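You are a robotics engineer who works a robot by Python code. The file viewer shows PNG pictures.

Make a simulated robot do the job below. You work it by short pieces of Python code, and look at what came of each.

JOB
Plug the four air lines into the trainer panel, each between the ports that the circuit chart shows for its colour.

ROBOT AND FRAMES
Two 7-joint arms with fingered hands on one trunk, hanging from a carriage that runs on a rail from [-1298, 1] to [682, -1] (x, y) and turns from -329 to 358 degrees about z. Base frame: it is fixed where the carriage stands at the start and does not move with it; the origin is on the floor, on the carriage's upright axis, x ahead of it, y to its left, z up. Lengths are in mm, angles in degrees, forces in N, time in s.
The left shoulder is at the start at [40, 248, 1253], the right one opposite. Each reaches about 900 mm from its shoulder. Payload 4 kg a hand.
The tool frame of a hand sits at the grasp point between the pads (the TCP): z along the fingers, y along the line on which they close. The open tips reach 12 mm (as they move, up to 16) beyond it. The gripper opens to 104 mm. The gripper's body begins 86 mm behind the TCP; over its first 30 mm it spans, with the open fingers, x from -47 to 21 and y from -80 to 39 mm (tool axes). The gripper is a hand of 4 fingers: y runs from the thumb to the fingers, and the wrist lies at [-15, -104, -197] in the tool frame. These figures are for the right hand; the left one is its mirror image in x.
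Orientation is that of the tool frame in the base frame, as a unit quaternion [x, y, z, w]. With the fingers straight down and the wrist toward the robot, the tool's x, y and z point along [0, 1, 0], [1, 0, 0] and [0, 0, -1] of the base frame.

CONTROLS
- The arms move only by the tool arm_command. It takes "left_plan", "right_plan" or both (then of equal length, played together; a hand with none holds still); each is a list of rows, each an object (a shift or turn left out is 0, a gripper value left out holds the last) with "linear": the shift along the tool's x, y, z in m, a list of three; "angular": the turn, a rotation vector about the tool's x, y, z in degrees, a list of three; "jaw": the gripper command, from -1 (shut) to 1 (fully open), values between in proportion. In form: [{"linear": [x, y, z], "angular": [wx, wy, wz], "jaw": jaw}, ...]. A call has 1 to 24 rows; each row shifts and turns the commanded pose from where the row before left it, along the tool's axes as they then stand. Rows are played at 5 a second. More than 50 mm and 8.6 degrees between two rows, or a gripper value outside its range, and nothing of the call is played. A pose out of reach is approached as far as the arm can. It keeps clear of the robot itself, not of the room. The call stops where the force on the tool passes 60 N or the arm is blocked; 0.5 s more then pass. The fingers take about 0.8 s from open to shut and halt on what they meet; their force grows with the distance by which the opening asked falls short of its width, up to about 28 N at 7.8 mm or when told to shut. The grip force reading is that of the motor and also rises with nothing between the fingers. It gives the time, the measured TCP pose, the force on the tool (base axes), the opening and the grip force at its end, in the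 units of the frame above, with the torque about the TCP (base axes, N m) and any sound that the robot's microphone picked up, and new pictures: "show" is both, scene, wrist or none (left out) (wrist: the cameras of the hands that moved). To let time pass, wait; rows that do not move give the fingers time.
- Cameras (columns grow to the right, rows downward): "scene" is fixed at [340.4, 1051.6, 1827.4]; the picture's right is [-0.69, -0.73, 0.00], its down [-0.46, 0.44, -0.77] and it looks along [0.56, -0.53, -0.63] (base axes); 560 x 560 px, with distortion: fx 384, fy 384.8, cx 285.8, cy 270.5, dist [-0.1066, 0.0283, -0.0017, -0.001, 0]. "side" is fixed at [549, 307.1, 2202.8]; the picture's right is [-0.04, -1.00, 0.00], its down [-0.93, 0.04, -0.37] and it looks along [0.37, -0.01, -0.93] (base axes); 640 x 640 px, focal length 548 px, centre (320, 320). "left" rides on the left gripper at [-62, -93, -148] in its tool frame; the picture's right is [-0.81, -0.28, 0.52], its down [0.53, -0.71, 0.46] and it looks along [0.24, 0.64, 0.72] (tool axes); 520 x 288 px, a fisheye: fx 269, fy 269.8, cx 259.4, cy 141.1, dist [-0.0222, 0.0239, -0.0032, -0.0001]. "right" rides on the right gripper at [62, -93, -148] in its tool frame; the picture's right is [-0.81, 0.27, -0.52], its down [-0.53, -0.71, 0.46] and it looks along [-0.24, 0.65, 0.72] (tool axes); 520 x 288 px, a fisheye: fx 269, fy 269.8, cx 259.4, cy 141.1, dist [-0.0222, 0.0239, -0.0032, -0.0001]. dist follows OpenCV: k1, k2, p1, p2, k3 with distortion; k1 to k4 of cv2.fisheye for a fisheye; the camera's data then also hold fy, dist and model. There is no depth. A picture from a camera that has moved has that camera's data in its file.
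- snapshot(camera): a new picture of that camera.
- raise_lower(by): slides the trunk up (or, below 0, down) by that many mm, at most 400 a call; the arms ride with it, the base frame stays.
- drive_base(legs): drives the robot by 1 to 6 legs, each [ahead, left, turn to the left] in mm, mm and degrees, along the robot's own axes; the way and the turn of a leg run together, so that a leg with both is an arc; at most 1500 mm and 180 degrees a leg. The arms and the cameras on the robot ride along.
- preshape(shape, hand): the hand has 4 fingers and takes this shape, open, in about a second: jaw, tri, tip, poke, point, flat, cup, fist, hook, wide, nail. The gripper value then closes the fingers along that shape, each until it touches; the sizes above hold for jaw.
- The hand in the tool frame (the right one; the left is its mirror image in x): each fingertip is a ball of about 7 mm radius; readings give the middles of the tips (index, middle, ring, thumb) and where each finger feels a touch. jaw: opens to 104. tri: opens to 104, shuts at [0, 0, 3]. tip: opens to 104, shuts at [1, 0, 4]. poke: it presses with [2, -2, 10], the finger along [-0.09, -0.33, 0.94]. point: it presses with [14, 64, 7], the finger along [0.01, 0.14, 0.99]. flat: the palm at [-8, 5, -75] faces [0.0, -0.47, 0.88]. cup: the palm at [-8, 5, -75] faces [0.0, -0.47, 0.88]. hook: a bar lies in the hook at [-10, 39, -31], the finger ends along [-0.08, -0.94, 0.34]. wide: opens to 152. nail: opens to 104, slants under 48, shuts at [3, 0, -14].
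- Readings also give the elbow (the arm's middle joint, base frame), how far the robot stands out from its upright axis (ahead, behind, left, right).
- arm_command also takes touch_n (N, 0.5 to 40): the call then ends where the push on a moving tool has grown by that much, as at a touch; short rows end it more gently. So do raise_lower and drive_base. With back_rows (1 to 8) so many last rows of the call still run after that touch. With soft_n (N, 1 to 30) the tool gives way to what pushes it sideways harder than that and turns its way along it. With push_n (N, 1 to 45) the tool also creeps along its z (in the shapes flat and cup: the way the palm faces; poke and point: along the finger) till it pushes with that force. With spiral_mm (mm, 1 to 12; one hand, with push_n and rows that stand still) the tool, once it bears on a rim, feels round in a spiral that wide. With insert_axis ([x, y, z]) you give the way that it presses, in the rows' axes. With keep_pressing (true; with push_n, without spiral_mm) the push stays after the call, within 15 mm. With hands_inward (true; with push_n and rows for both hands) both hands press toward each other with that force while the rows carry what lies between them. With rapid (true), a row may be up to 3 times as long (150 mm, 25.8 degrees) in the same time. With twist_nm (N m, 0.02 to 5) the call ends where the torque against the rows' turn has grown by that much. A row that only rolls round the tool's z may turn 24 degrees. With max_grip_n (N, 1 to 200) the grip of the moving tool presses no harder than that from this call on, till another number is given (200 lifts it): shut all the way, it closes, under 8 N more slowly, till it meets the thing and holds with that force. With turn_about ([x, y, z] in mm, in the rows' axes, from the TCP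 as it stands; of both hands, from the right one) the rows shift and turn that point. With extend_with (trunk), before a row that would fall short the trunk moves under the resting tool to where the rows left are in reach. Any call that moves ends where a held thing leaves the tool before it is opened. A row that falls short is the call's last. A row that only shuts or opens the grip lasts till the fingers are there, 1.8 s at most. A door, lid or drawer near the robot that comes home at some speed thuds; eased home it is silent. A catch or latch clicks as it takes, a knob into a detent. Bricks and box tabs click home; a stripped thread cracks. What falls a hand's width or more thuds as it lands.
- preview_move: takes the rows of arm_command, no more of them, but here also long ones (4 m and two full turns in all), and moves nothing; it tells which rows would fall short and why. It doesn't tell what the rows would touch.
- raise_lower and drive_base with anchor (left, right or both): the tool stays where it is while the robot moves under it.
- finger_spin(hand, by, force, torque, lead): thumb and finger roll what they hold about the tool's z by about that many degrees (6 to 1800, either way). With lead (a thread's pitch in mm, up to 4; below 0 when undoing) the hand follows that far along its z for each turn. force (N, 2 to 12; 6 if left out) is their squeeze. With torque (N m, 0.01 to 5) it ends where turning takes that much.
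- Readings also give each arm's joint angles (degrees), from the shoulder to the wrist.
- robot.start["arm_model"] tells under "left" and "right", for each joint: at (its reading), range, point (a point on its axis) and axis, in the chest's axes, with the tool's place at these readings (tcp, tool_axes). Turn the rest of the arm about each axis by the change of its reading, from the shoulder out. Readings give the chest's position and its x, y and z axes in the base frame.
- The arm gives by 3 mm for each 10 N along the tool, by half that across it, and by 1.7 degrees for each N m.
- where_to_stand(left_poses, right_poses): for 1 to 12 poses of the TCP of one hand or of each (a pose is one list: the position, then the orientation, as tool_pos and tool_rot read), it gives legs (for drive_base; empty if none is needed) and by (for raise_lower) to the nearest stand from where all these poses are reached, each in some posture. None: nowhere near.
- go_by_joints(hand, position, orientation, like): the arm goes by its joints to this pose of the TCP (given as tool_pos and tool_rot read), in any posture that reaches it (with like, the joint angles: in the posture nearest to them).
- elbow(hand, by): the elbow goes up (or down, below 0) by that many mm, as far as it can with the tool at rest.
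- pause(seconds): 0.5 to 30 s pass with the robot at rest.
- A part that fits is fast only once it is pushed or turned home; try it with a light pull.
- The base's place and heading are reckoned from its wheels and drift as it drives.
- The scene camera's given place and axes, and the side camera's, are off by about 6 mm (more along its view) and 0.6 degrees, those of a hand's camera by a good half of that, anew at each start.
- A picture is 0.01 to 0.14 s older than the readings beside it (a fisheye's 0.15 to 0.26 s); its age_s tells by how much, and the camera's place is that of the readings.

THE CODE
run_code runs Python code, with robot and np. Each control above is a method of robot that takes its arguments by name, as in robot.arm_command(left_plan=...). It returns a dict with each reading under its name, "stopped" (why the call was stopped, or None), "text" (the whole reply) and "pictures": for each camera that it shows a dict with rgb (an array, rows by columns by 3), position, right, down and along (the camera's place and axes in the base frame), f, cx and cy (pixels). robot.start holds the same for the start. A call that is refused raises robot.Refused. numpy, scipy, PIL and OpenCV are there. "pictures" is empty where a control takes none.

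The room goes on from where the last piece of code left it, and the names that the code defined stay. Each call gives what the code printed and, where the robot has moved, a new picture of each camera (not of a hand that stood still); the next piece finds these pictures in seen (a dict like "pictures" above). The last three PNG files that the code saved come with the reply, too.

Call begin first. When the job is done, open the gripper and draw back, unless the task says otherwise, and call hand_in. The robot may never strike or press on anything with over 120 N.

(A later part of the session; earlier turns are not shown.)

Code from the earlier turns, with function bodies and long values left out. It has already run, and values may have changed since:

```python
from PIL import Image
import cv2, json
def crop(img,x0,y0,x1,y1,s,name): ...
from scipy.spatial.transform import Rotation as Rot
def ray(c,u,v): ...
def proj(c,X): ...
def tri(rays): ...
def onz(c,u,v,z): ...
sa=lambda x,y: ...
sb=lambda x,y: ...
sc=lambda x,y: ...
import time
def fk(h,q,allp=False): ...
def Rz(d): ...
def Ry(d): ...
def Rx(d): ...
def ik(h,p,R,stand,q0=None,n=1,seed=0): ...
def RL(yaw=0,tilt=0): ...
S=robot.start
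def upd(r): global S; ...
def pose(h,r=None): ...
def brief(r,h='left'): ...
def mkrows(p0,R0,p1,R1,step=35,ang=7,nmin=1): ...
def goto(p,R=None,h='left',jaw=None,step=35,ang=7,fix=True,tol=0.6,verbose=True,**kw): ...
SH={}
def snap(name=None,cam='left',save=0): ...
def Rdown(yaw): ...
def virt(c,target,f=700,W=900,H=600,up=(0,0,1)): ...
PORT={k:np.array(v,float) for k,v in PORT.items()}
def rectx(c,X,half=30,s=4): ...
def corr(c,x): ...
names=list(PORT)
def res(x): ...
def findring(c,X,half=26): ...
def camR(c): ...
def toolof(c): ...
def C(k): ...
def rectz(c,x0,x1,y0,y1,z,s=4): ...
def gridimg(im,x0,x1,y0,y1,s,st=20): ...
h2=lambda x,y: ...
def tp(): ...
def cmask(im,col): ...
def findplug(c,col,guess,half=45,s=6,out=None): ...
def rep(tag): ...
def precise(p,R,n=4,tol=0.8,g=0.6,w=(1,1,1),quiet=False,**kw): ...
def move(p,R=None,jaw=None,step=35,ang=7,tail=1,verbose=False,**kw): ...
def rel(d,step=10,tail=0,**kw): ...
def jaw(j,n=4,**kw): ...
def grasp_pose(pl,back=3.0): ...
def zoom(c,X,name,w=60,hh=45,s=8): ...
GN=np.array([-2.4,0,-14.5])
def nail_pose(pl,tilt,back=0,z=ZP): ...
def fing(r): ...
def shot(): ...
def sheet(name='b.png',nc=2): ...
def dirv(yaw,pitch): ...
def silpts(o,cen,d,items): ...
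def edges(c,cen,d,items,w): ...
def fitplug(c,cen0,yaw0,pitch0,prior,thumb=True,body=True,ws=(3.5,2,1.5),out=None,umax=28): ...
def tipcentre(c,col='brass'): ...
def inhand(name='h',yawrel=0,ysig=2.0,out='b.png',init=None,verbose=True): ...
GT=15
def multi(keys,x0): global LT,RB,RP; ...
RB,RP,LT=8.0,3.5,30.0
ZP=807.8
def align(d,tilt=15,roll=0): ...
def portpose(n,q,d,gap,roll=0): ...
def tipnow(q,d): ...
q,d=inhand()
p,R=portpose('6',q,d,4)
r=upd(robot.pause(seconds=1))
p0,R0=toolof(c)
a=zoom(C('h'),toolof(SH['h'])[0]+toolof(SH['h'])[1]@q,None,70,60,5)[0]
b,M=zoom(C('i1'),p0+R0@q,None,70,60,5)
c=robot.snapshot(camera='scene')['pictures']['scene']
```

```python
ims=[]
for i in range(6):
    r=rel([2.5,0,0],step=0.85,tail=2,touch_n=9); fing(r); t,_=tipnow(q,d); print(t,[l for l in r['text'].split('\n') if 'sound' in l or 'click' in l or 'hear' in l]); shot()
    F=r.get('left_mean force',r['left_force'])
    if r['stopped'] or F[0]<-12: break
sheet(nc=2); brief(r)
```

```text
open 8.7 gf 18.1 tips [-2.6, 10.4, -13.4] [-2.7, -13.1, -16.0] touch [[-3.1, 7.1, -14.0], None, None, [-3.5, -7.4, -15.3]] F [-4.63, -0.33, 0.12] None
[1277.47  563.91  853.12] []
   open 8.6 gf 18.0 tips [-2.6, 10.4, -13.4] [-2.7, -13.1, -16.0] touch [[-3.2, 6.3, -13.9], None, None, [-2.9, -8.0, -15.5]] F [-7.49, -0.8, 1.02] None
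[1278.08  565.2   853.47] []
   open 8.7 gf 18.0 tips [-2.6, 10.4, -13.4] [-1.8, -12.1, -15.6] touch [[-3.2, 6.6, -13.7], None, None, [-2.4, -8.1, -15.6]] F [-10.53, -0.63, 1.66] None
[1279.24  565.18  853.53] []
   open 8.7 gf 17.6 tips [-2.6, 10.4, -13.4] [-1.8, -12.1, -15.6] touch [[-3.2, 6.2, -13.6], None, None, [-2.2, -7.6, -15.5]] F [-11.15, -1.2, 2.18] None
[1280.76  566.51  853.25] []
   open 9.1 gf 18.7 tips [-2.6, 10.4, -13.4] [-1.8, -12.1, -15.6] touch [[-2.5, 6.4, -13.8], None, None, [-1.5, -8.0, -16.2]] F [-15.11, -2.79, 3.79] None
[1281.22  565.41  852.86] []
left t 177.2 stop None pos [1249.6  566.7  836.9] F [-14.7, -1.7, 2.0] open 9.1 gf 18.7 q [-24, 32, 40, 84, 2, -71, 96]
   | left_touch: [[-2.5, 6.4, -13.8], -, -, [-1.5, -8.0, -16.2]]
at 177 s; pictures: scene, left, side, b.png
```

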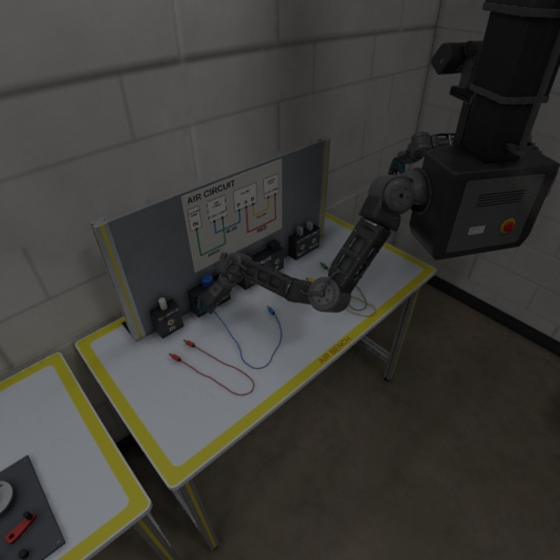

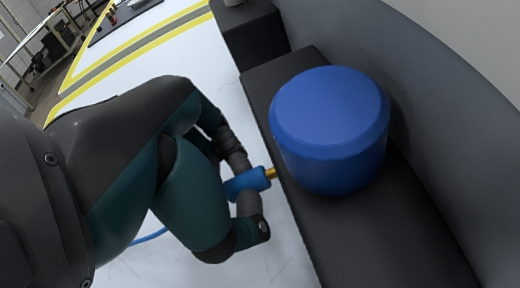

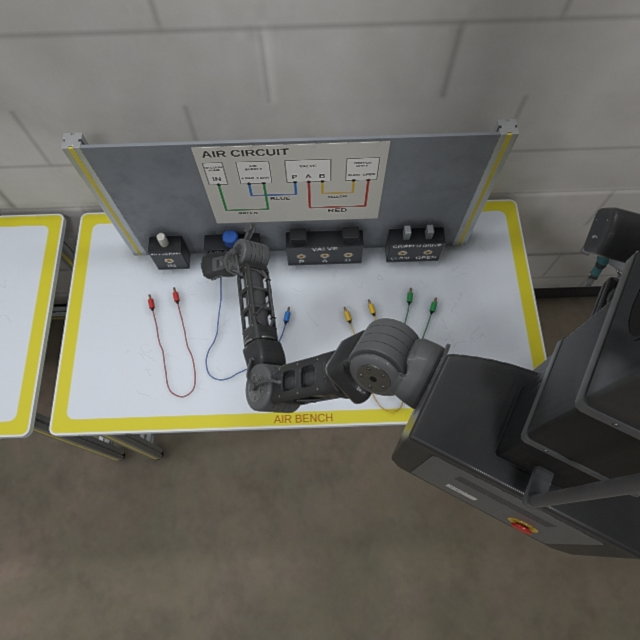

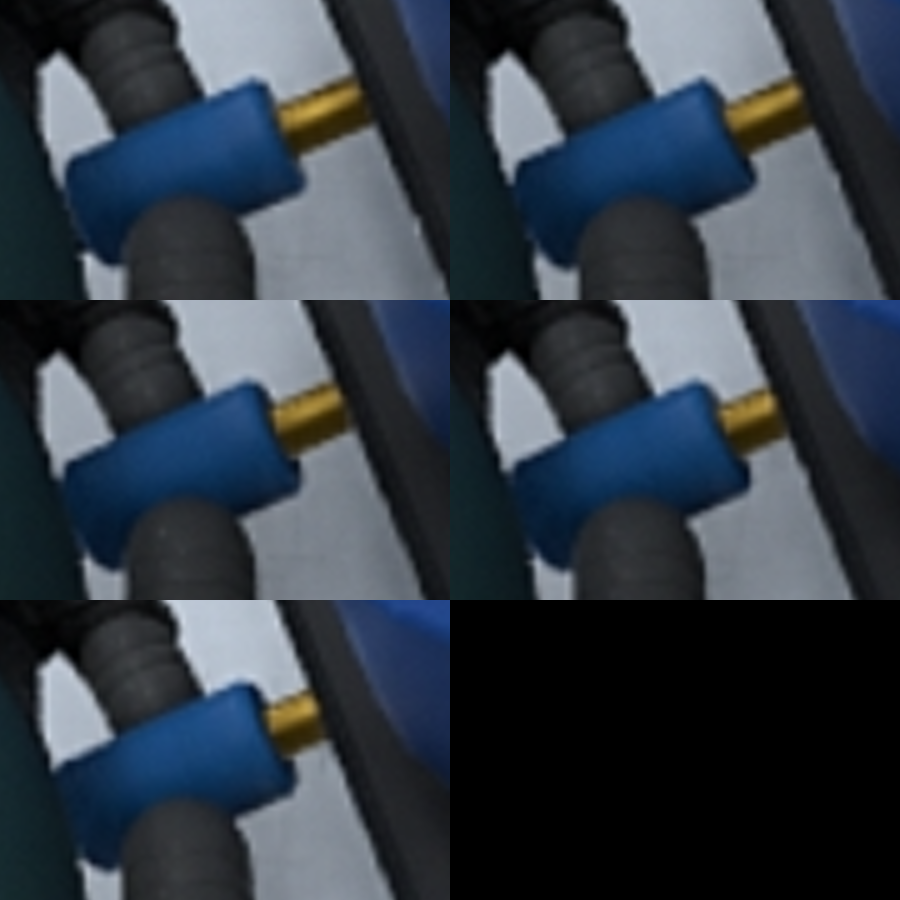

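```python
def snd(r): return [l for l in r['text'].split('\n') if any(w in l for w in('sound','click','hear','thud','snap'))]
def orient():
    p0,R0=tp(); return np.degrees(Rot.from_matrix(R0@R.T).as_rotvec())
ims=[]; print(orient())
F=S['left_mean force']
for i in range(6):
    dx=0 if i==0 else 2.0
    r=rel([dx,np.clip(F[1]*0.3,-1,1),np.clip(F[2]*0.4,-1.5,1.5)],step=0.7,tail=3,touch_n=10); fing(r); t,_=tipnow(q,d); print(t,orient(),r['left_wrist_torque'],snd(r)); shot()
    F=r.get('left_mean force',r['left_force'])
    if r['stopped'] or F[0]<-22 or snd(r): break
sheet(nc=2); brief(r)
```

```text
[-0.21  0.33  0.12]
   open 9.2 gf 18.0 tips [-3.7, 9.6, -14.0] [-1.8, -12.1, -15.6] touch [[-3.6, 6.0, -14.2], None, None, [-2.2, -8.3, -15.3]] F [-14.31, 0.19, 1.75] None
[1281.37  565.24  853.3 ] [-0.24  0.39  0.19] [-0.06, -0.2, 0.02] []
   open 9.1 gf 17.6 tips [-3.3, 9.9, -13.7] [-3.4, -12.6, -16.0] touch [[-3.1, 5.5, -13.4], None, None, [-3.2, -9.2, -15.9]] F [-13.16, -0.91, 1.52] None
[1284.21  564.94  855.38] [-0.08  0.25  0.19] [0.0, -0.23, -0.03] []
   open 9.1 gf 17.9 tips [-3.3, 9.9, -13.7] [-3.4, -12.6, -16.0] touch [[-4.2, 6.1, -14.3], None, None, [-3.4, -8.7, -16.3]] F [-14.32, 1.02, 0.99] None
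[1284.73  564.28  853.93] [-0.22  0.36  0.2 ] [0.01, -0.23, -0.02] []
   open 9.1 gf 17.9 tips [-4.5, 10.0, -13.7] [-4.5, -13.0, -16.2] touch [[-3.7, 6.6, -14.3], None, None, [-4.4, -9.1, -16.1]] F [-11.87, 0.5, 0.07] None
[1288.96  564.52  854.27] [-0.21  0.29  0.15] [-0.04, -0.16, -0.05] ['heard: snap']
left t 183.2 stop None pos [1257.5  565.7  839. ] F [-10.7, -0.5, -0.3] open 9.1 gf 17.9 q [-22, 32, 40, 84, 2, -71, 95]
   | left_touch: [[-3.7, 6.6, -14.3], -, -, [-4.4, -9.1, -16.1]]
   | heard: snap
at 183 s; pictures: scene, left, side, b.png
```

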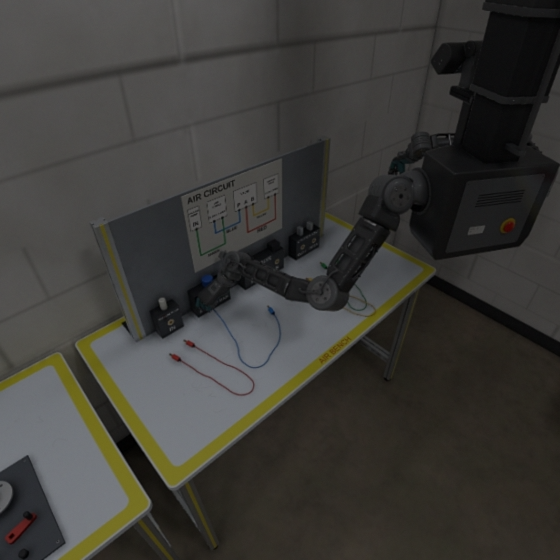

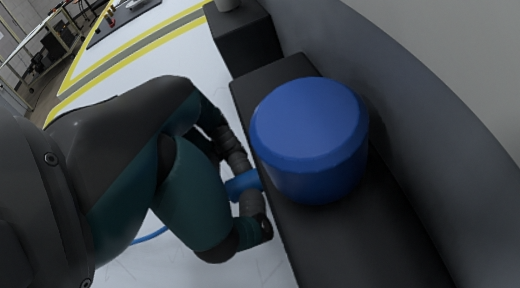

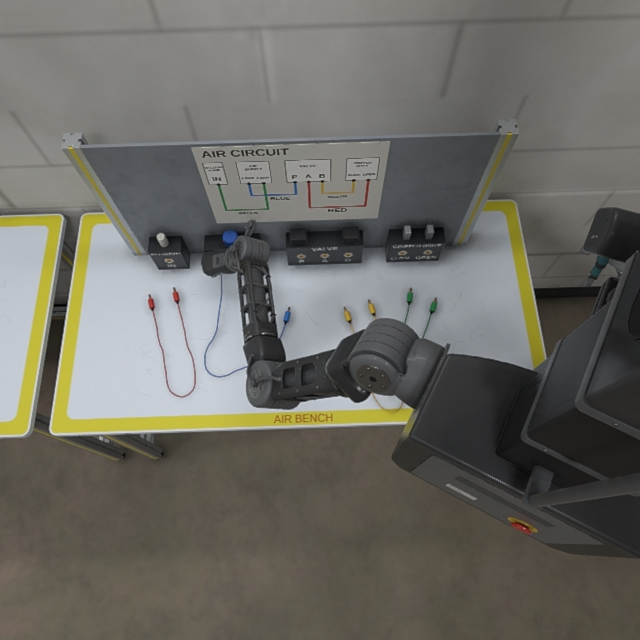

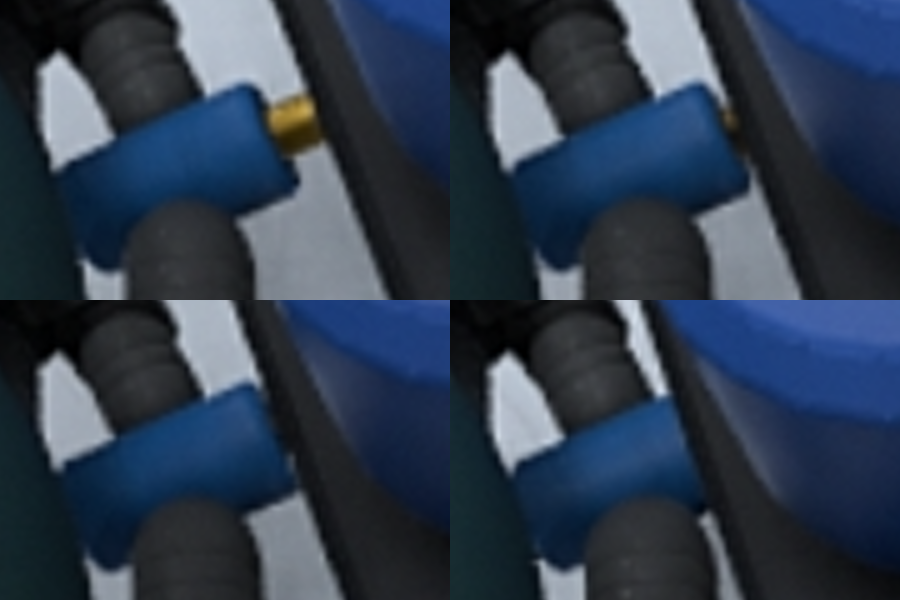

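```python
def st(r):
    t,_=tipnow(q,d); F=r.get('left_mean force',r['left_force']); print('  tip',t,'F',F,'open',r['left_opening'],'gf',r['left_grasp_force'],snd(r),r['stopped'] or ''); return np.array(F),t
for i in range(2):
    r=rel([1.5,0,0],step=0.75,tail=3); F,t=st(r)
for i in range(12):
    r=rel([-2.5 if F[0]<-3 else -1.5,np.clip(F[1]*0.3,-1,1),np.clip(F[2]*0.3,-1,1)],step=1,tail=3); F,t=st(r)
    if F[0]>3.5 or t[0]<1284.5: break
```

```text
tip [1289.74  563.89  855.27] F [-14.17, -0.38, 1.06] open 9.1 gf 17.3 [] 
  tip [1289.74  563.89  855.27] F [-14.08, 0.15, 0.87] open 9.3 gf 18.0 [] 
  tip [1290.11  566.07  854.75] F [-10.9, 0.28, -0.6] open 8.7 gf 18.0 [] 
  tip [1289.75  565.9   855.08] F [-7.55, 1.6, -0.14] open 8.5 gf 18.0 [] 
  tip [1289.81  565.77  855.77] F [-4.78, 0.38, -1.01] open 8.2 gf 18.4 [] 
  tip [1288.72  563.93  856.76] F [-1.05, 2.04, -3.04] open 7.6 gf 18.0 [] 
  tip [1288.52  564.28  856.67] F [0.55, -0.38, -0.49] open 8.3 gf 8.8 [] 
  tip [1285.8   564.85  855.  ] F [3.48, -0.45, -0.87] open 8.7 gf 18.2 [] 
  tip [1285.46  564.73  855.29] F [5.41, 0.34, -1.5] open 8.3 gf 17.8 []
at 194 s; pictures: scene, side
```

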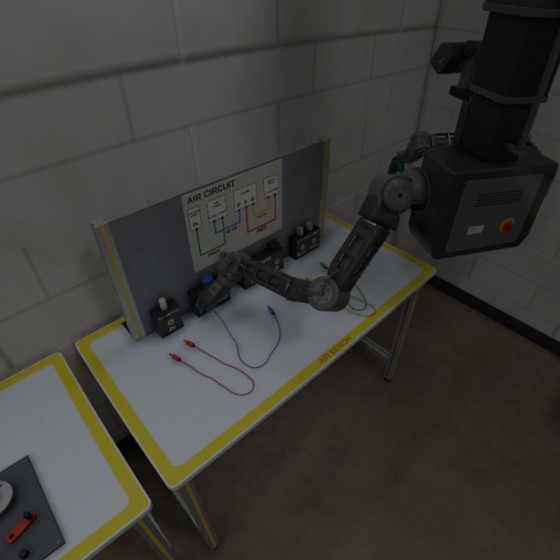

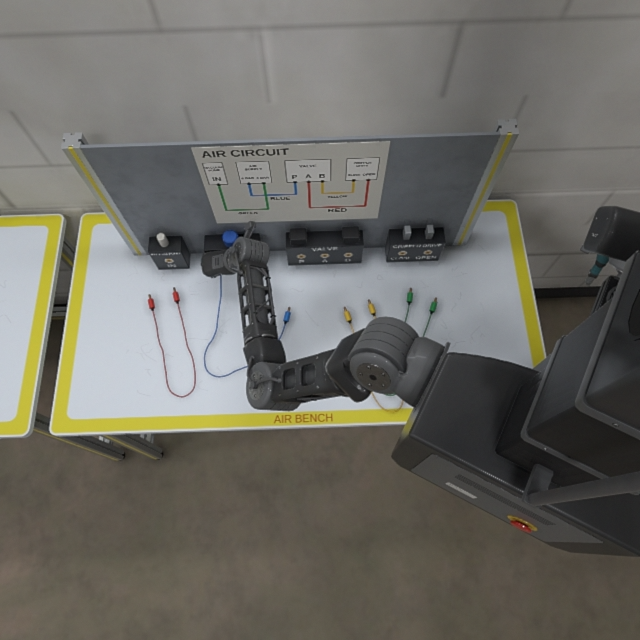

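```python
def toforce(fx,F,tol=1.5,n=8):
    for i in range(n):
        if abs(F[0]-fx)<tol and abs(F[1])<2 and abs(F[2])<2: break
        r=rel([np.clip((F[0]-fx)*0.6,-5,5),np.clip(F[1]*0.3,-1,1),np.clip(F[2]*0.3,-1,1)],step=1.2,tail=3); F,t=st(r)
    return F
F=toforce(-10,F,tol=2.5); F=toforce(-1,F)
jaw(-0.45,n=2)
p0,R0=tp(); r=move(p0+[-12,0,22],step=5,touch_n=6); r=move(p0+[-60,0,40],step=15); brief(r)
r=move([1170,545,865],RL(-15,20)); c=snap('chk'); zoom(C('chk'),PORT['6']-[15,0,0],'a.png',70,50,7)
```

```text
tip [1288.93  564.58  855.95] F [-0.74, -0.3, 1.26] open 8.9 gf 8.0 [] 
  tip [1289.79  566.23  854.33] F [-7.32, -1.8, 2.54] open 9.0 gf 18.2 [] 
  tip [1289.87  566.2   854.39] F [-7.6, -0.74, 1.18] open 8.9 gf 17.6 [] 
  tip [1289.39  565.87  854.7 ] F [-3.61, 0.48, 0.07] open 8.7 gf 17.8 [] 
  tip [1289.62  564.43  854.66] F [-1.62, 1.8, -0.96] open 8.3 gf 18.0 [] 
   jaw None 29.9 0.0 [[-2.5, 21.4, -14.6], [8.5, -3.7, -47.3], [25.4, -7.9, -56.1], [-1.1, -22.1, -14.8]] F [-0.76, 0.59, -0.41]
left t 205.9 stop None pos [1198.6  565.4  881.3] F [-0.3, 1.0, -0.5] open 29.9 gf 0.1 q [-34, 26, 48, 100, 5, -76, 93]
at 207 s; pictures: scene, left, side, a.png
```

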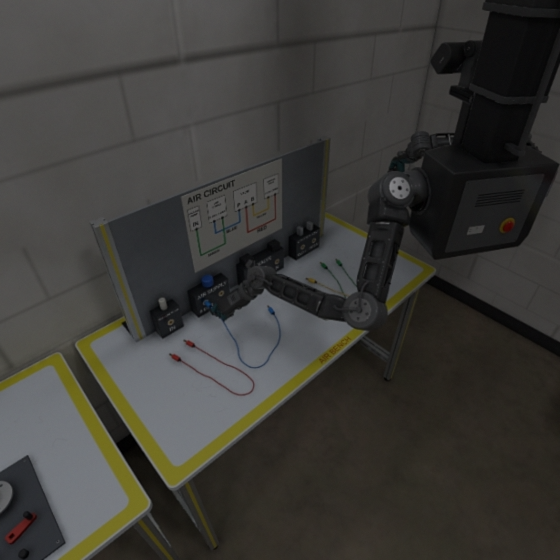

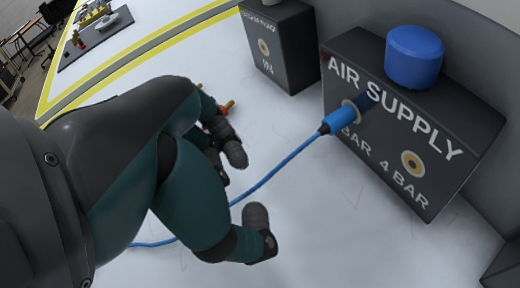

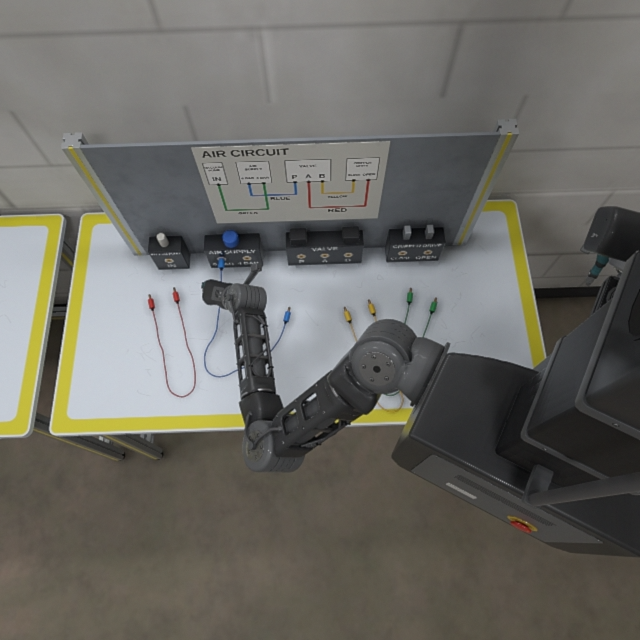

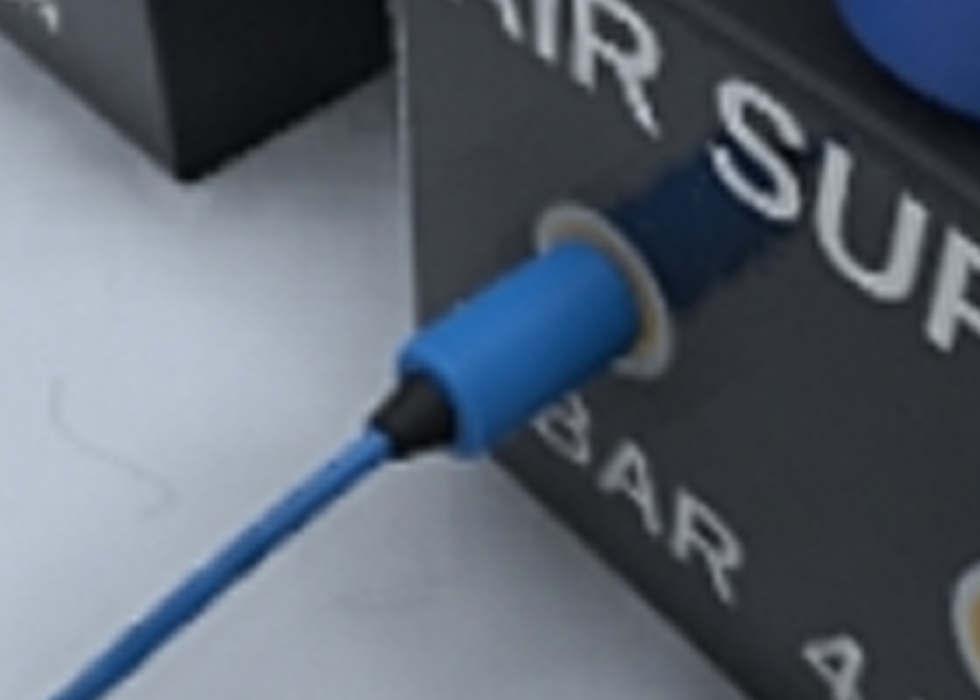

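```python
def look(col,guess,yaw,out='a.png'):
    g=np.array([guess[0],guess[1],ZP]); Rr=RL(yaw,GT)
    p=g-28*Rz(yaw)[:,0]-8*Rz(yaw)[:,1]; p[2]=850
    p0,_=tp()
    if np.linalg.norm((p-p0)[:2])>70:
        if p0[2]<885: move([p0[0],p0[1],890])
        move([p[0],p[1],890],Rr,tail=0)
    move(p,Rr); snap('t'); return findplug(C('t'),col,guess,half=45,out=out)
def pick(pl,back=0.5,out='b.png'):
    global q,d
    if abs(S['left_opening']-28)>3: jaw(-0.48,n=2)
    gp,gR=nail_pose(pl,GT,back,z=819)
    move(gp+[0,0,15],gR,step=20); move(gp,gR,step=6); precise(gp,gR,tol=0.9,w=(1,1,0.3))
    r=rel([0,0,-16],step=2,touch_n=3); p0,R0=tp(); G=p0+R0@GN; print('   down',G,r.get('left_touch'),r['stopped'] and 'touch')
    if not r['stopped'] or G[2]>811.5:
        print('UNEXPECTED height'); c=snap('z'); zoom(C('z'),G,out); return False
    r=upd(robot.arm_command(left_plan=[{'jaw':-1},{},{}],max_grip_n=7,push_n=3)); fing(r)
    r=rel([0,0,16],step=4,tail=2); fing(r)
    r=upd(robot.arm_command(left_plan=[{'jaw':-1},{},{},{}],max_grip_n=18)); fing(r)
    if r['left_opening']<5: print('EMPTY'); return False
    q,d=inhand(out=out); return True
pl=look('b',(1111,390),-6)
ok=pick(pl); brief(S)
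```

```text
plug b [1113.43  389.79] yaw -14.8 tip at 30.4 area 486
   precise: at [1113.72  389.67  804.01] err [-0.61  0.12 -0.37] 0.32 its 3
   down [1114.06  388.96  809.08] [None, None, None, [1.6, -25.1, -7.0]] touch
   open 10.9 gf 7.2 tips [-2.9, 11.1, -13.8] [-2.9, -14.6, -15.7] touch [[-2.3, 7.9, -13.2], None, None, [-3.6, -8.7, -15.5]] F [-1.09, -0.56, 3.1] None
   open 9.7 gf 7.1 tips [-3.7, 11.4, -12.6] [-3.7, -14.5, -14.6] touch [[-2.3, 6.3, -14.0], None, None, [-3.8, -8.5, -15.4]] F [-0.24, 0.09, 0.19] None
   open 8.2 gf 17.3 tips [-5.0, 10.1, -14.0] [-2.4, -13.6, -15.2] touch [[-4.0, 5.5, -14.2], None, None, [-4.2, -8.5, -14.8]] F [-0.1, -0.05, -0.16] None
   in hand: centre [ -7.79  -1.68 -12.13] dir [-0.83 -0.    0.56] world yaw/pitch [-15.14 -19.33] tool yaw/tilt -15.0 14.9 rms 0.27
left t 221.5 stop None pos [1113.5  388.5  806.7] F [-0.9, -0.4, -0.2] open 8.2 gf 17.3 q [-47, 16, 24, 118, -12, -69, 109]
   | left_touch: [[-4.0, 5.5, -14.2], -, -, [-4.2, -8.5, -14.8]]
at 222 s; pictures: scene, left, side, a.png, b.png
```

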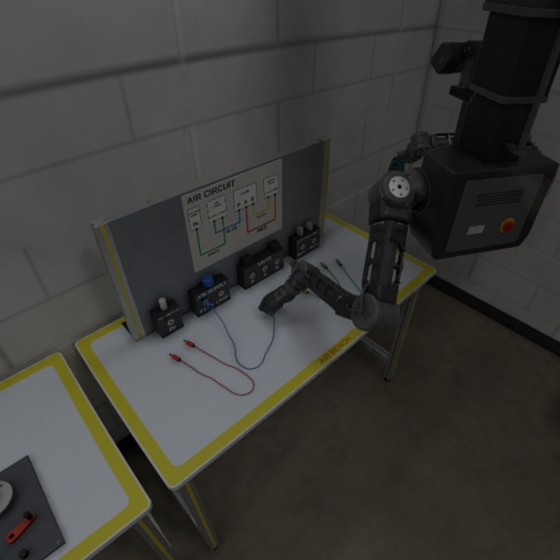

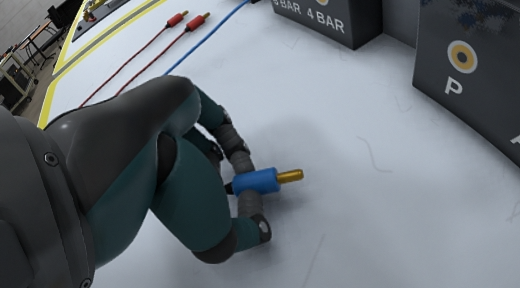

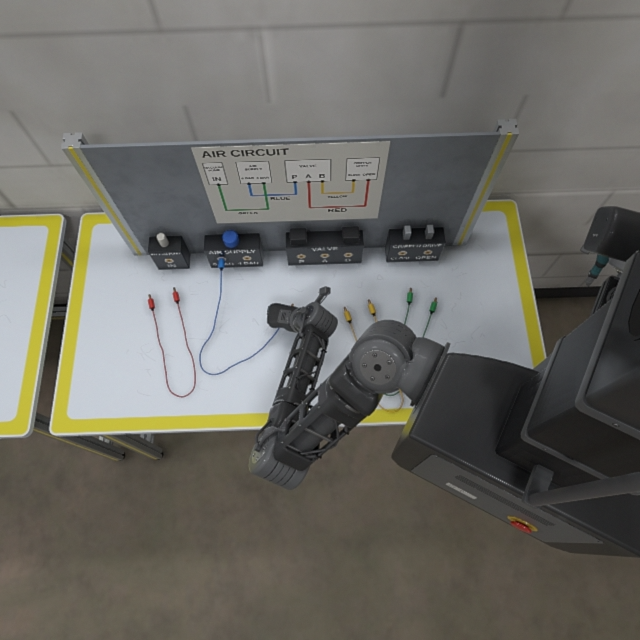

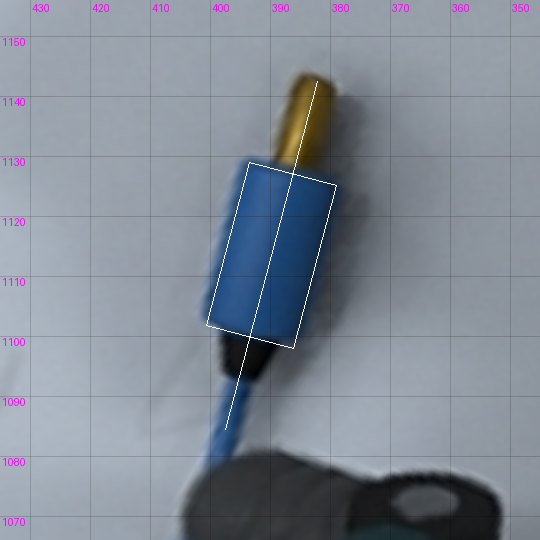

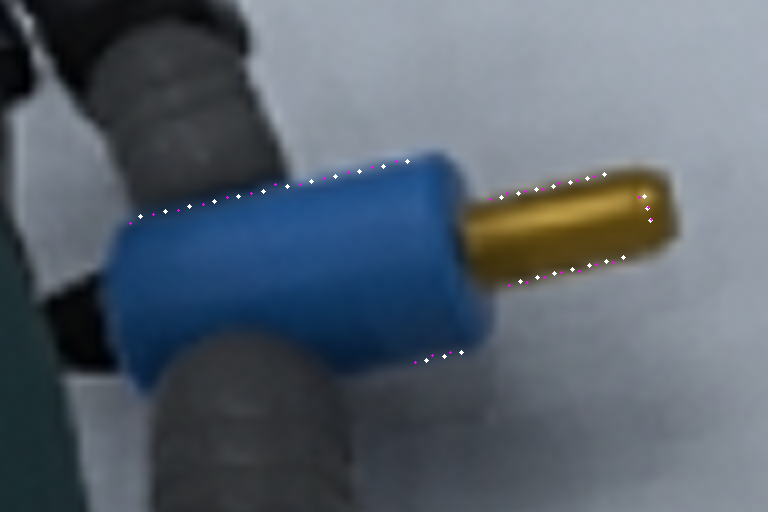

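```python
ims=[]
for i in range(2):
    r=upd(robot.pause(seconds=1)); fing(r); shot()
r=upd(robot.arm_command(left_plan=[{'jaw':-1},{},{},{}],max_grip_n=8)); fing(r); shot()
r=upd(robot.pause(seconds=1.5)); fing(r); shot()
sheet()
```

```text
open 8.1 gf 18.2 tips [-5.0, 10.1, -14.0] [-2.4, -13.6, -15.2] touch [[-4.7, 6.9, -14.2], None, None, [-4.2, -8.9, -15.3]] F [-0.16, -0.04, -0.24] None
   open 8.1 gf 17.6 tips [-5.0, 10.1, -14.0] [-2.4, -13.6, -15.2] touch [[-4.8, 6.2, -13.9], None, None, [-4.3, -9.3, -15.1]] F [-0.35, -0.03, -0.09] None
   open 8.1 gf 8.2 tips [-2.4, 10.3, -13.6] [-4.2, -14.1, -14.6] touch [[-3.8, 6.2, -13.7], None, None, [-4.0, -8.6, -14.4]] F [-0.04, -0.06, -0.13] None
   open 8.3 gf 7.2 tips [-2.4, 10.3, -13.6] [-4.2, -14.1, -14.6] touch [[-2.4, 6.2, -13.5], None, None, [-3.3, -8.7, -14.9]] F [0.1, 0.09, -0.26] None
at 226 s; pictures: scene, side, b.png
```

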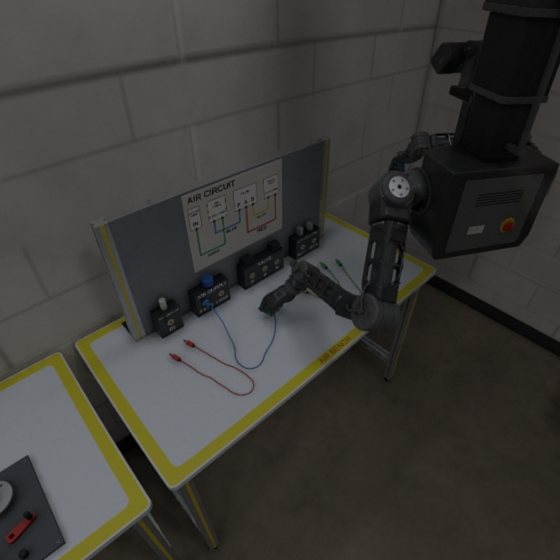

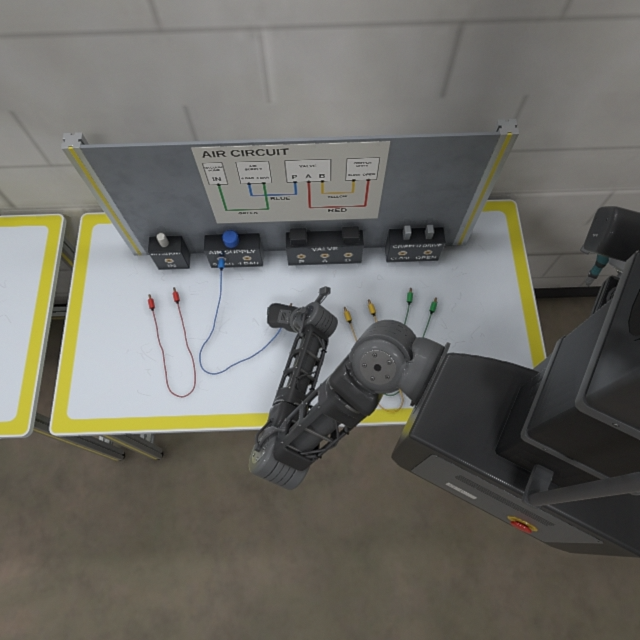

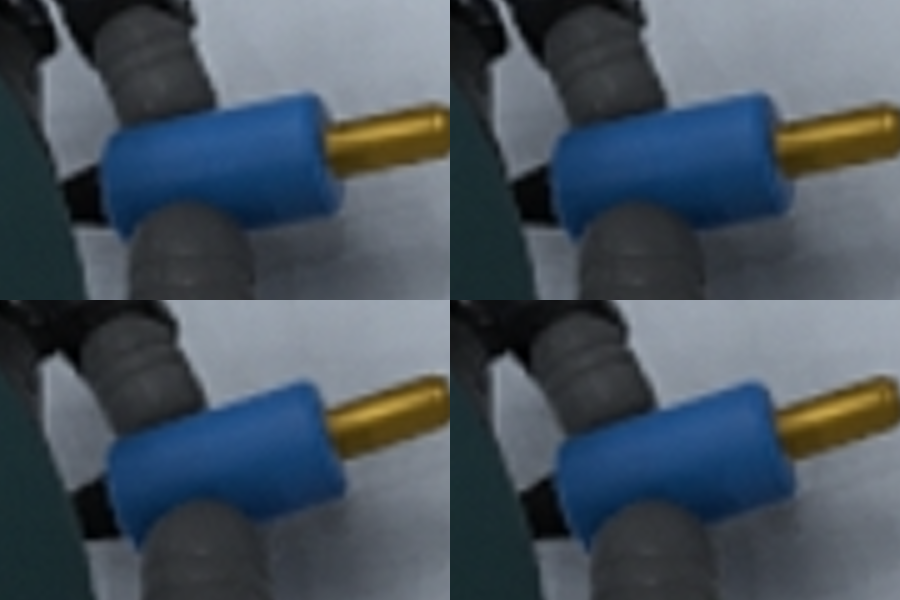

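```python
TH=np.linspace(0,2*np.pi,28,endpoint=False)
def rings(c,cen,d,prof):
    a=np.cross(d,[0,0,1.]); a/=np.linalg.norm(a); b=np.cross(d,a)
    X=np.concatenate([cen+u*d+r*(np.cos(TH)[:,None]*a+np.sin(TH)[:,None]*b) for u,r in prof]); return proj(c,X)
def rfit(c,x0,prior,mask=None,out=None,sig=0.9,fix=()):
    SS=8; uv=proj(c,x0[:3]+6*dirv(*x0[3:])); dist=np.linalg.norm(x0[:3]-c['position']); hw=int(269*38/dist); u0=int(uv[0])-hw; v0=int(uv[1])-hw; W=2*hw
    pad=cv2.copyMakeBorder(c['rgb'],100,100,100,100,cv2.BORDER_REPLICATE)
    im=pad[v0+100:v0+100+W,u0+100:u0+100+W].astype(np.float32)
    ch=np.stack([im[...,0]-im[...,1],im[...,2]-im[...,1]],-1)
    U,V=np.meshgrid(np.arange(W)+u0,np.arange(W)+v0)
    def poly(P_):
        m=np.zeros((W*SS,W*SS),np.uint8); h=cv2.convexHull((((P_-[u0,v0]+0.5)*SS-0.5)*16).round().astype(np.int32)); cv2.fillConvexPoly(m,h,255,cv2.LINE_AA,4); return m.astype(np.float32)/255
    def layers(x):
        cen=x[:3]; d=dirv(*x[3:]); o=c['position']
        B=poly(rings(c,cen,d,[(-14,7),(-13,8),(13,8),(14,7)])-0); Pn=poly(rings(c,cen,d,[(14,3.5),(28.3,3.5),(29.4,3.0),(30,2.2)])); K=poly(rings(c,cen,d,[(-14,4.6),(-22,2.6)]))
        Z=np.zeros_like(B); Ff=Z;Fr=Z
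        if (o-cen-14*d)@d>0: Ff=poly(rings(c,cen,d,[(13.7,7.6)]))*(1-Pn); B=B*(1-Pn)
        else: Pn=Pn*(1-B)
        if (o-cen+14*d)@d<0: Fr=poly(rings(c,cen,d,[(-13.7,7.6)]))*(1-K); B=B*(1-K)
        else: K=K*(1-B)
        L=[cv2.resize(a,(W,W),interpolation=cv2.INTER_AREA) for a in(B,Pn,Ff,Fr,K)]
        a,b=proj(c,[cen-14*d,cen+30*d]); t=(b-a)/np.linalg.norm(b-a); sc=269/dist
        s=((U-a[0])*-t[1]+(V-a[1])*t[0])/sc; ua=((U-a[0])*t[0]+(V-a[1])*t[1])/sc-14
        return L,s,ua
    L,s,ua=layers(x0); use=(abs(s)<15)&(ua>-19)&(ua<37)&(U>=0)&(U<520)&(V>=0)&(V<288)
    if mask is not None: use&=mask(U,V)
    def model(x):
        (B,Pn,Ff,Fr,K),s,ua=layers(x); sb=np.clip(s/8,-1,1); sp=np.clip(s/3.5,-1,1)
        bas=[B,B*sb,B*sb**2,B*ua/14,Pn,Pn*sp,Pn*sp**2,Ff,Fr,K]
        A=np.stack([cv2.GaussianBlur(b.astype(np.float32),(0,0),sig) for b in bas]+[np.ones((W,W)),s/15,ua/30],-1)
        A1=A[use]; co=np.linalg.solve(A1.T@A1+np.diag([.01]*7+[2,2,2]+[.01]*3),A1.T@ch[use]); return A@co
    def f(x): return np.r_[(model(x)-ch)[use].ravel()/12,prior(x)]
    st_=np.array([.15,.15,.15,.7,.7]); x=np.array(x0,float); lam=1e-3
    wt=lambda r:np.r_[1/np.sqrt(1+r[:use.sum()*2]**2),np.ones(len(r)-use.sum()*2)]
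    cost=lambda r:np.sum(np.log1p(r[:use.sum()*2]**2))+np.sum(r[use.sum()*2:]**2)
    r=f(x)
    for it in range(25):
        J=np.stack([(f(x+np.eye(5)[k]*st_[k])-f(x-np.eye(5)[k]*st_[k]))/2/st_[k] for k in range(5)],1)*wt(r)[:,None]
        H=J.T@J; dx=-np.linalg.solve(H+lam*np.diag(np.diag(H)),J.T@(r*wt(r))); okk=False
        for a in(2,1,0.4):
            r2=f(x+a*dx)
            if cost(r2)<cost(r): x=x+a*dx; r=r2; okk=True; break
        if not okk or np.all(abs(dx)<st_*0.08): break
    (B,Pn,Ff,Fr,K),s,ua=layers(x)
    big=cv2.resize(np.clip(im*np.where(use,1.25,0.8)[...,None],0,255).astype(np.uint8),(W*5,W*5),interpolation=cv2.INTER_CUBIC)
    for a in (B,Pn):
        cs,_=cv2.findContours((cv2.resize(a,(W*5,W*5),interpolation=cv2.INTER_CUBIC)>0.5).astype(np.uint8),cv2.RETR_LIST,cv2.CHAIN_APPROX_NONE); cv2.drawContours(big,cs,-1,(255,255,255),1)
    if out: Image.fromarray(big).save(out)
    return x,cost(r)/use.sum(),big
t0=time.time()
for k,g,yw in [('b0',[1111.2,390.1,807.8],-6.4),('b1b',[1118.5,460,807.8],-7),('t',[1113.4,389.8,807.8],-14.8),('v2',[1184.2,696.6,807.8],15.5),('v11',[1158.5,48.3,807.8],-11.8)]:
    x,cs,im=rfit(C(k),np.r_[g,yw+2,3],lambda x:np.array([(x[2]-807.8)/0.1])); print(k,x,cs,yw)
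def handmask(U,V):
    return ~(((U-251)**2+(V-203)**2<17**2)|((abs(U-252)<17)&(V>203))|(U<226+(V-190)*0.3+2)|(V>212))
def inhand(name='h',out='b.png',new=True,init=None,verbose=True,ysig=6,hide=None):
    c0=snap(name) if new else SH[name]; c=C(name); p0,R0=toolof(c0)
    ym=-1.4
    if init is None: q0,d0=np.array([-4.5,ym,-14.3]),np.array([-np.cos(np.radians(GT)),0,np.sin(np.radians(GT))])
    else: q0,d0=init
    dw=R0@d0; x0=np.r_[p0+R0@q0,np.degrees(np.arctan2(dw[1],dw[0])),np.degrees(np.arcsin(dw[2]))]
    def prior(x):
        q=R0.T@(x[:3]-p0); d=R0.T@dirv(*x[3:]); g=q+d*((-3.2-q[0])/d[0])
        return np.array([(g[1]-ym)/0.15,(g[2]+14.4)/0.6,np.degrees(np.arcsin(d[1]))/ysig,(np.degrees(np.arctan2(d[2],-d[0]))-GT)/ysig])
    x,cs,im=rfit(c,x0,prior,mask=handmask,out=out)
    q=R0.T@(x[:3]-p0); d=R0.T@dirv(*x[3:])
    if verbose: print('   in hand: centre',q,'yaw',round(np.degrees(np.arcsin(d[1])),1),'pitch',round(GT-np.degrees(np.arctan2(d[2],-d[0])),1),'tip',q+LT*d,'cost',round(cs,3))
    return q,d
inhand('h',new=False,out='a.png'); q,d=inhand('h2'); print(time.time()-t0)
```

```text
b0 [1111.69  389.89  807.74   -5.43   -5.44] 0.06723526401304407 -6.4
b1b [1119.24  459.33  807.71   -3.65   -5.44] 0.1145779681898967 -7
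t [1113.84  389.48  807.77  -13.17   -3.88] 0.04908106907631995 -14.8
v2 [1183.44  696.05  807.77   16.4    -2.21] 0.06692601085683086 15.5
v11 [1157.57   48.17  807.78  -11.42    0.01] 0.04252989262273983 -11.8
   in hand: centre [ -7.96  -2.03 -12.39] yaw -10.6 pitch -3.7 tip [-35.89  -7.52  -2.93] cost 0.091
   in hand: centre [ -8.34  -1.66 -11.93] yaw -3.5 pitch -4.5 tip [-36.56  -3.5   -1.91] cost 0.068
13.991566896438599
at 226 s; pictures: a.png, b.png
```

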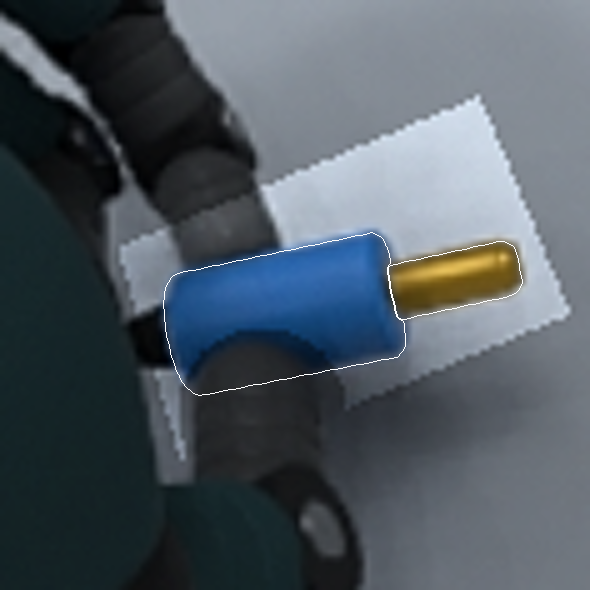

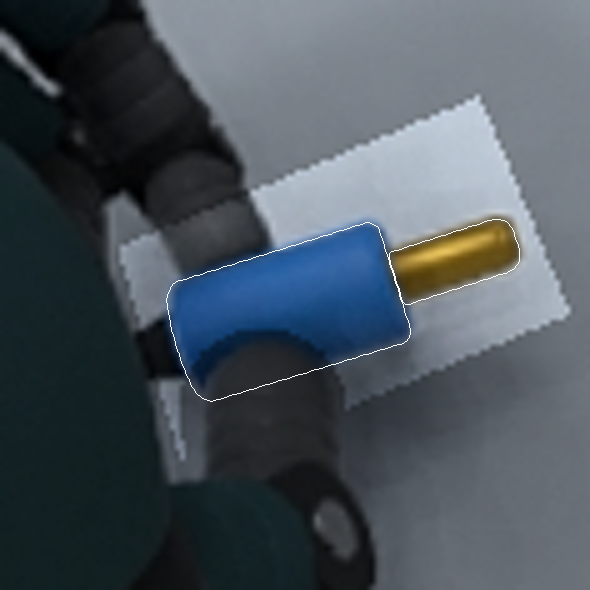

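```python
def inhand(name='h',out='b.png',new=True,init=None,verbose=True,psig=0.8,ysig=8):
    c0=snap(name) if new else SH[name]; c=C(name); p0,R0=toolof(c0)
    ym=-1.4
    if init is None: q0,d0=np.array([-5.5,ym,-14.3]),np.array([-np.cos(np.radians(GT)),0,np.sin(np.radians(GT))])
    else: q0,d0=init
    dw=R0@d0; x0=np.r_[p0+R0@q0,np.degrees(np.arctan2(dw[1],dw[0])),np.degrees(np.arcsin(dw[2]))]
    def prior(x):
        q=R0.T@(x[:3]-p0); d=R0.T@dirv(*x[3:]); g=q+d*((-3.2-q[0])/d[0])
        return np.array([(g[1]-ym)/0.15,(g[2]+14.4)/0.4,np.degrees(np.arcsin(d[1]))/ysig,(np.degrees(np.arctan2(d[2],-d[0]))-GT)/psig])
    x,cs,im=rfit(c,x0,prior,mask=handmask,out=out)
    q=R0.T@(x[:3]-p0); d=R0.T@dirv(*x[3:])
    if verbose: print('   in hand: centre',q,'yaw',round(np.degrees(np.arcsin(d[1])),1),'pitch',round(GT-np.degrees(np.arctan2(d[2],-d[0])),1),'tip',q+LT*d,'cost',round(cs,3))
    return q,d
def approach(n,roll=0):
    global q,d,R
    p,R=portpose(n,q,d,25,roll); r=move(p,R,step=15,ang=4); fing(r)
    q,d=inhand(init=(q,d))
    p,R=portpose(n,q,d,5,roll); move(p,R,step=6,ang=2); precise(p,R,w=(0.3,1,1),tol=0.8); print('   tip',tipnow(q,d),'port',PORT[n])
def enter():
    r=rel([16,0,0],step=1.3,touch_n=3); F,t=st(r); ims.clear(); shot(); return F,t
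q,d=inhand('h2',new=False,out=None)
p0,R0=tp(); move(p0+[0,0,45],step=12)
p,R=portpose('P',q,d,55); move(p+[0,0,5],R,step=20,ang=4)
approach('P'); F,t=enter(); sheet('a.png',1)
```

```text
in hand: centre [ -8.55  -1.8  -12.05] yaw -5.0 pitch -2.2 tip [-37.11  -4.4   -3.23] cost 0.073
   open 8.7 gf 8.2 tips [-2.4, 10.3, -13.6] [-3.0, -13.5, -14.8] touch [[-2.8, 5.9, -14.2], None, None, [-3.5, -9.5, -15.1]] F [0.0, -0.7, 0.3] None
   in hand: centre [ -8.04  -1.84 -11.98] yaw -7.1 pitch -2.2 tip [-36.47  -5.57  -3.18] cost 0.101
   precise: at [1231.98  345.37  841.03] err [-0.68 -0.4  -0.55] 0.23 its 1
   tip (array([1266.32,  344.03,  854.83]), array([ 1., -0., -0.])) port [1272.   344.5  855.4]
  tip [1277.    345.31  854.3 ] F [-2.4, 0.7, 0.7] open 9.1 gf 8.2 [] stopped in row 11 (left hand): the force on the tool changed by as much as was asked; the commanded pose now lies on the row's line, as far along as the tool got
at 235 s; pictures: scene, left, side, b.png, a.png
```

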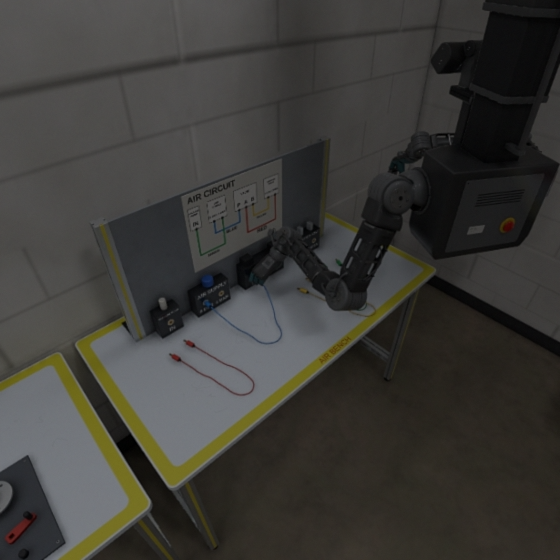

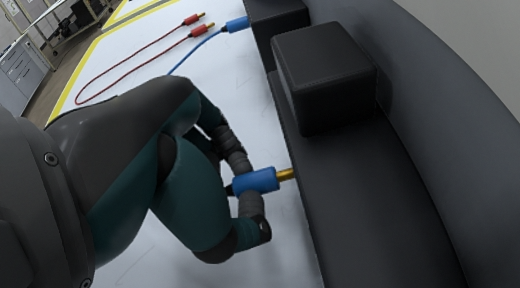

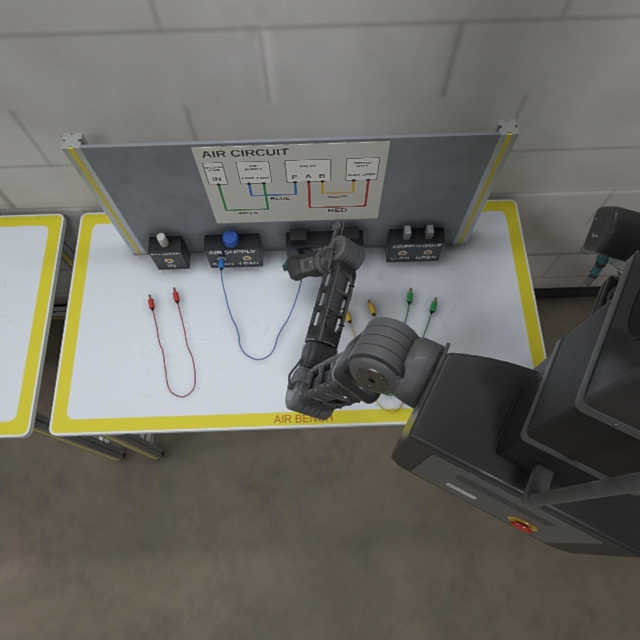

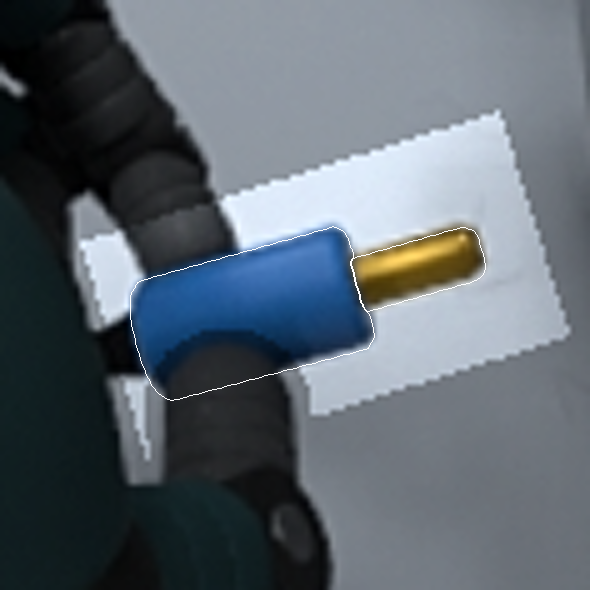

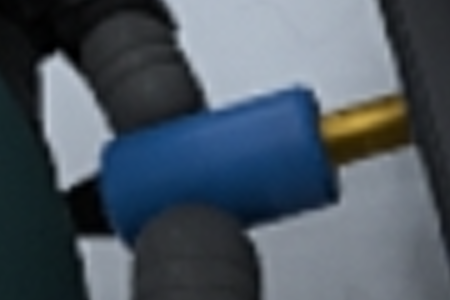

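```python
def pushhome(F,grip=18,fmax=22,n=16):
    r=upd(robot.arm_command(left_plan=[{'jaw':-1},{},{}],max_grip_n=grip)); F,t=st(r); heard=False; ims.clear(); shot()
    for i in range(n):
        r=rel([2.5 if F[0]>-11 else 2.0,np.clip(F[1]*0.3,-1,1),np.clip(F[2]*0.35,-1.5,1.5)+(0.3 if F[0]>-11 else 0)],step=0.9,tail=3,touch_n=12); F,t=st(r)
        if i%2==1: shot()
        if snd(r): heard=True; break
        if r['stopped'] or F[0]<-fmax or t[0]>1294: break
    shot(); return heard,F,t
heard,F,t=pushhome(F); sheet('a.png',3)
```

```text
tip [1277.27  344.67  855.59] F [-1.65, 1.28, -0.56] open 8.3 gf 17.9 [] 
  tip [1277.67  345.37  854.42] F [-3.96, 1.55, -0.51] open 8.1 gf 17.8 [] 
  tip [1281.    345.37  854.66] F [-3.41, 1.45, -0.78] open 8.1 gf 17.5 [] 
  tip [1281.09  346.86  854.03] F [-6.94, 1.45, -0.53] open 8.0 gf 18.6 [] 
  tip [1282.08  347.01  854.08] F [-11.06, -0.2, 0.89] open 8.1 gf 18.4 [] 
  tip [1282.23  346.83  854.59] F [-13.7, -0.65, 1.4] open 8.1 gf 18.4 [] 
  tip [1282.11  344.69  854.07] F [-13.89, -1.12, 0.9] open 8.4 gf 17.9 [] 
  tip [1285.36  345.68  853.78] F [-15.42, -0.73, 1.01] open 8.5 gf 18.1 [] 
  tip [1289.09  345.68  854.13] F [-13.31, 0.08, 0.19] open 8.4 gf 18.3 ['heard: snap']
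at 247 s; pictures: scene, left, side, a.png
```

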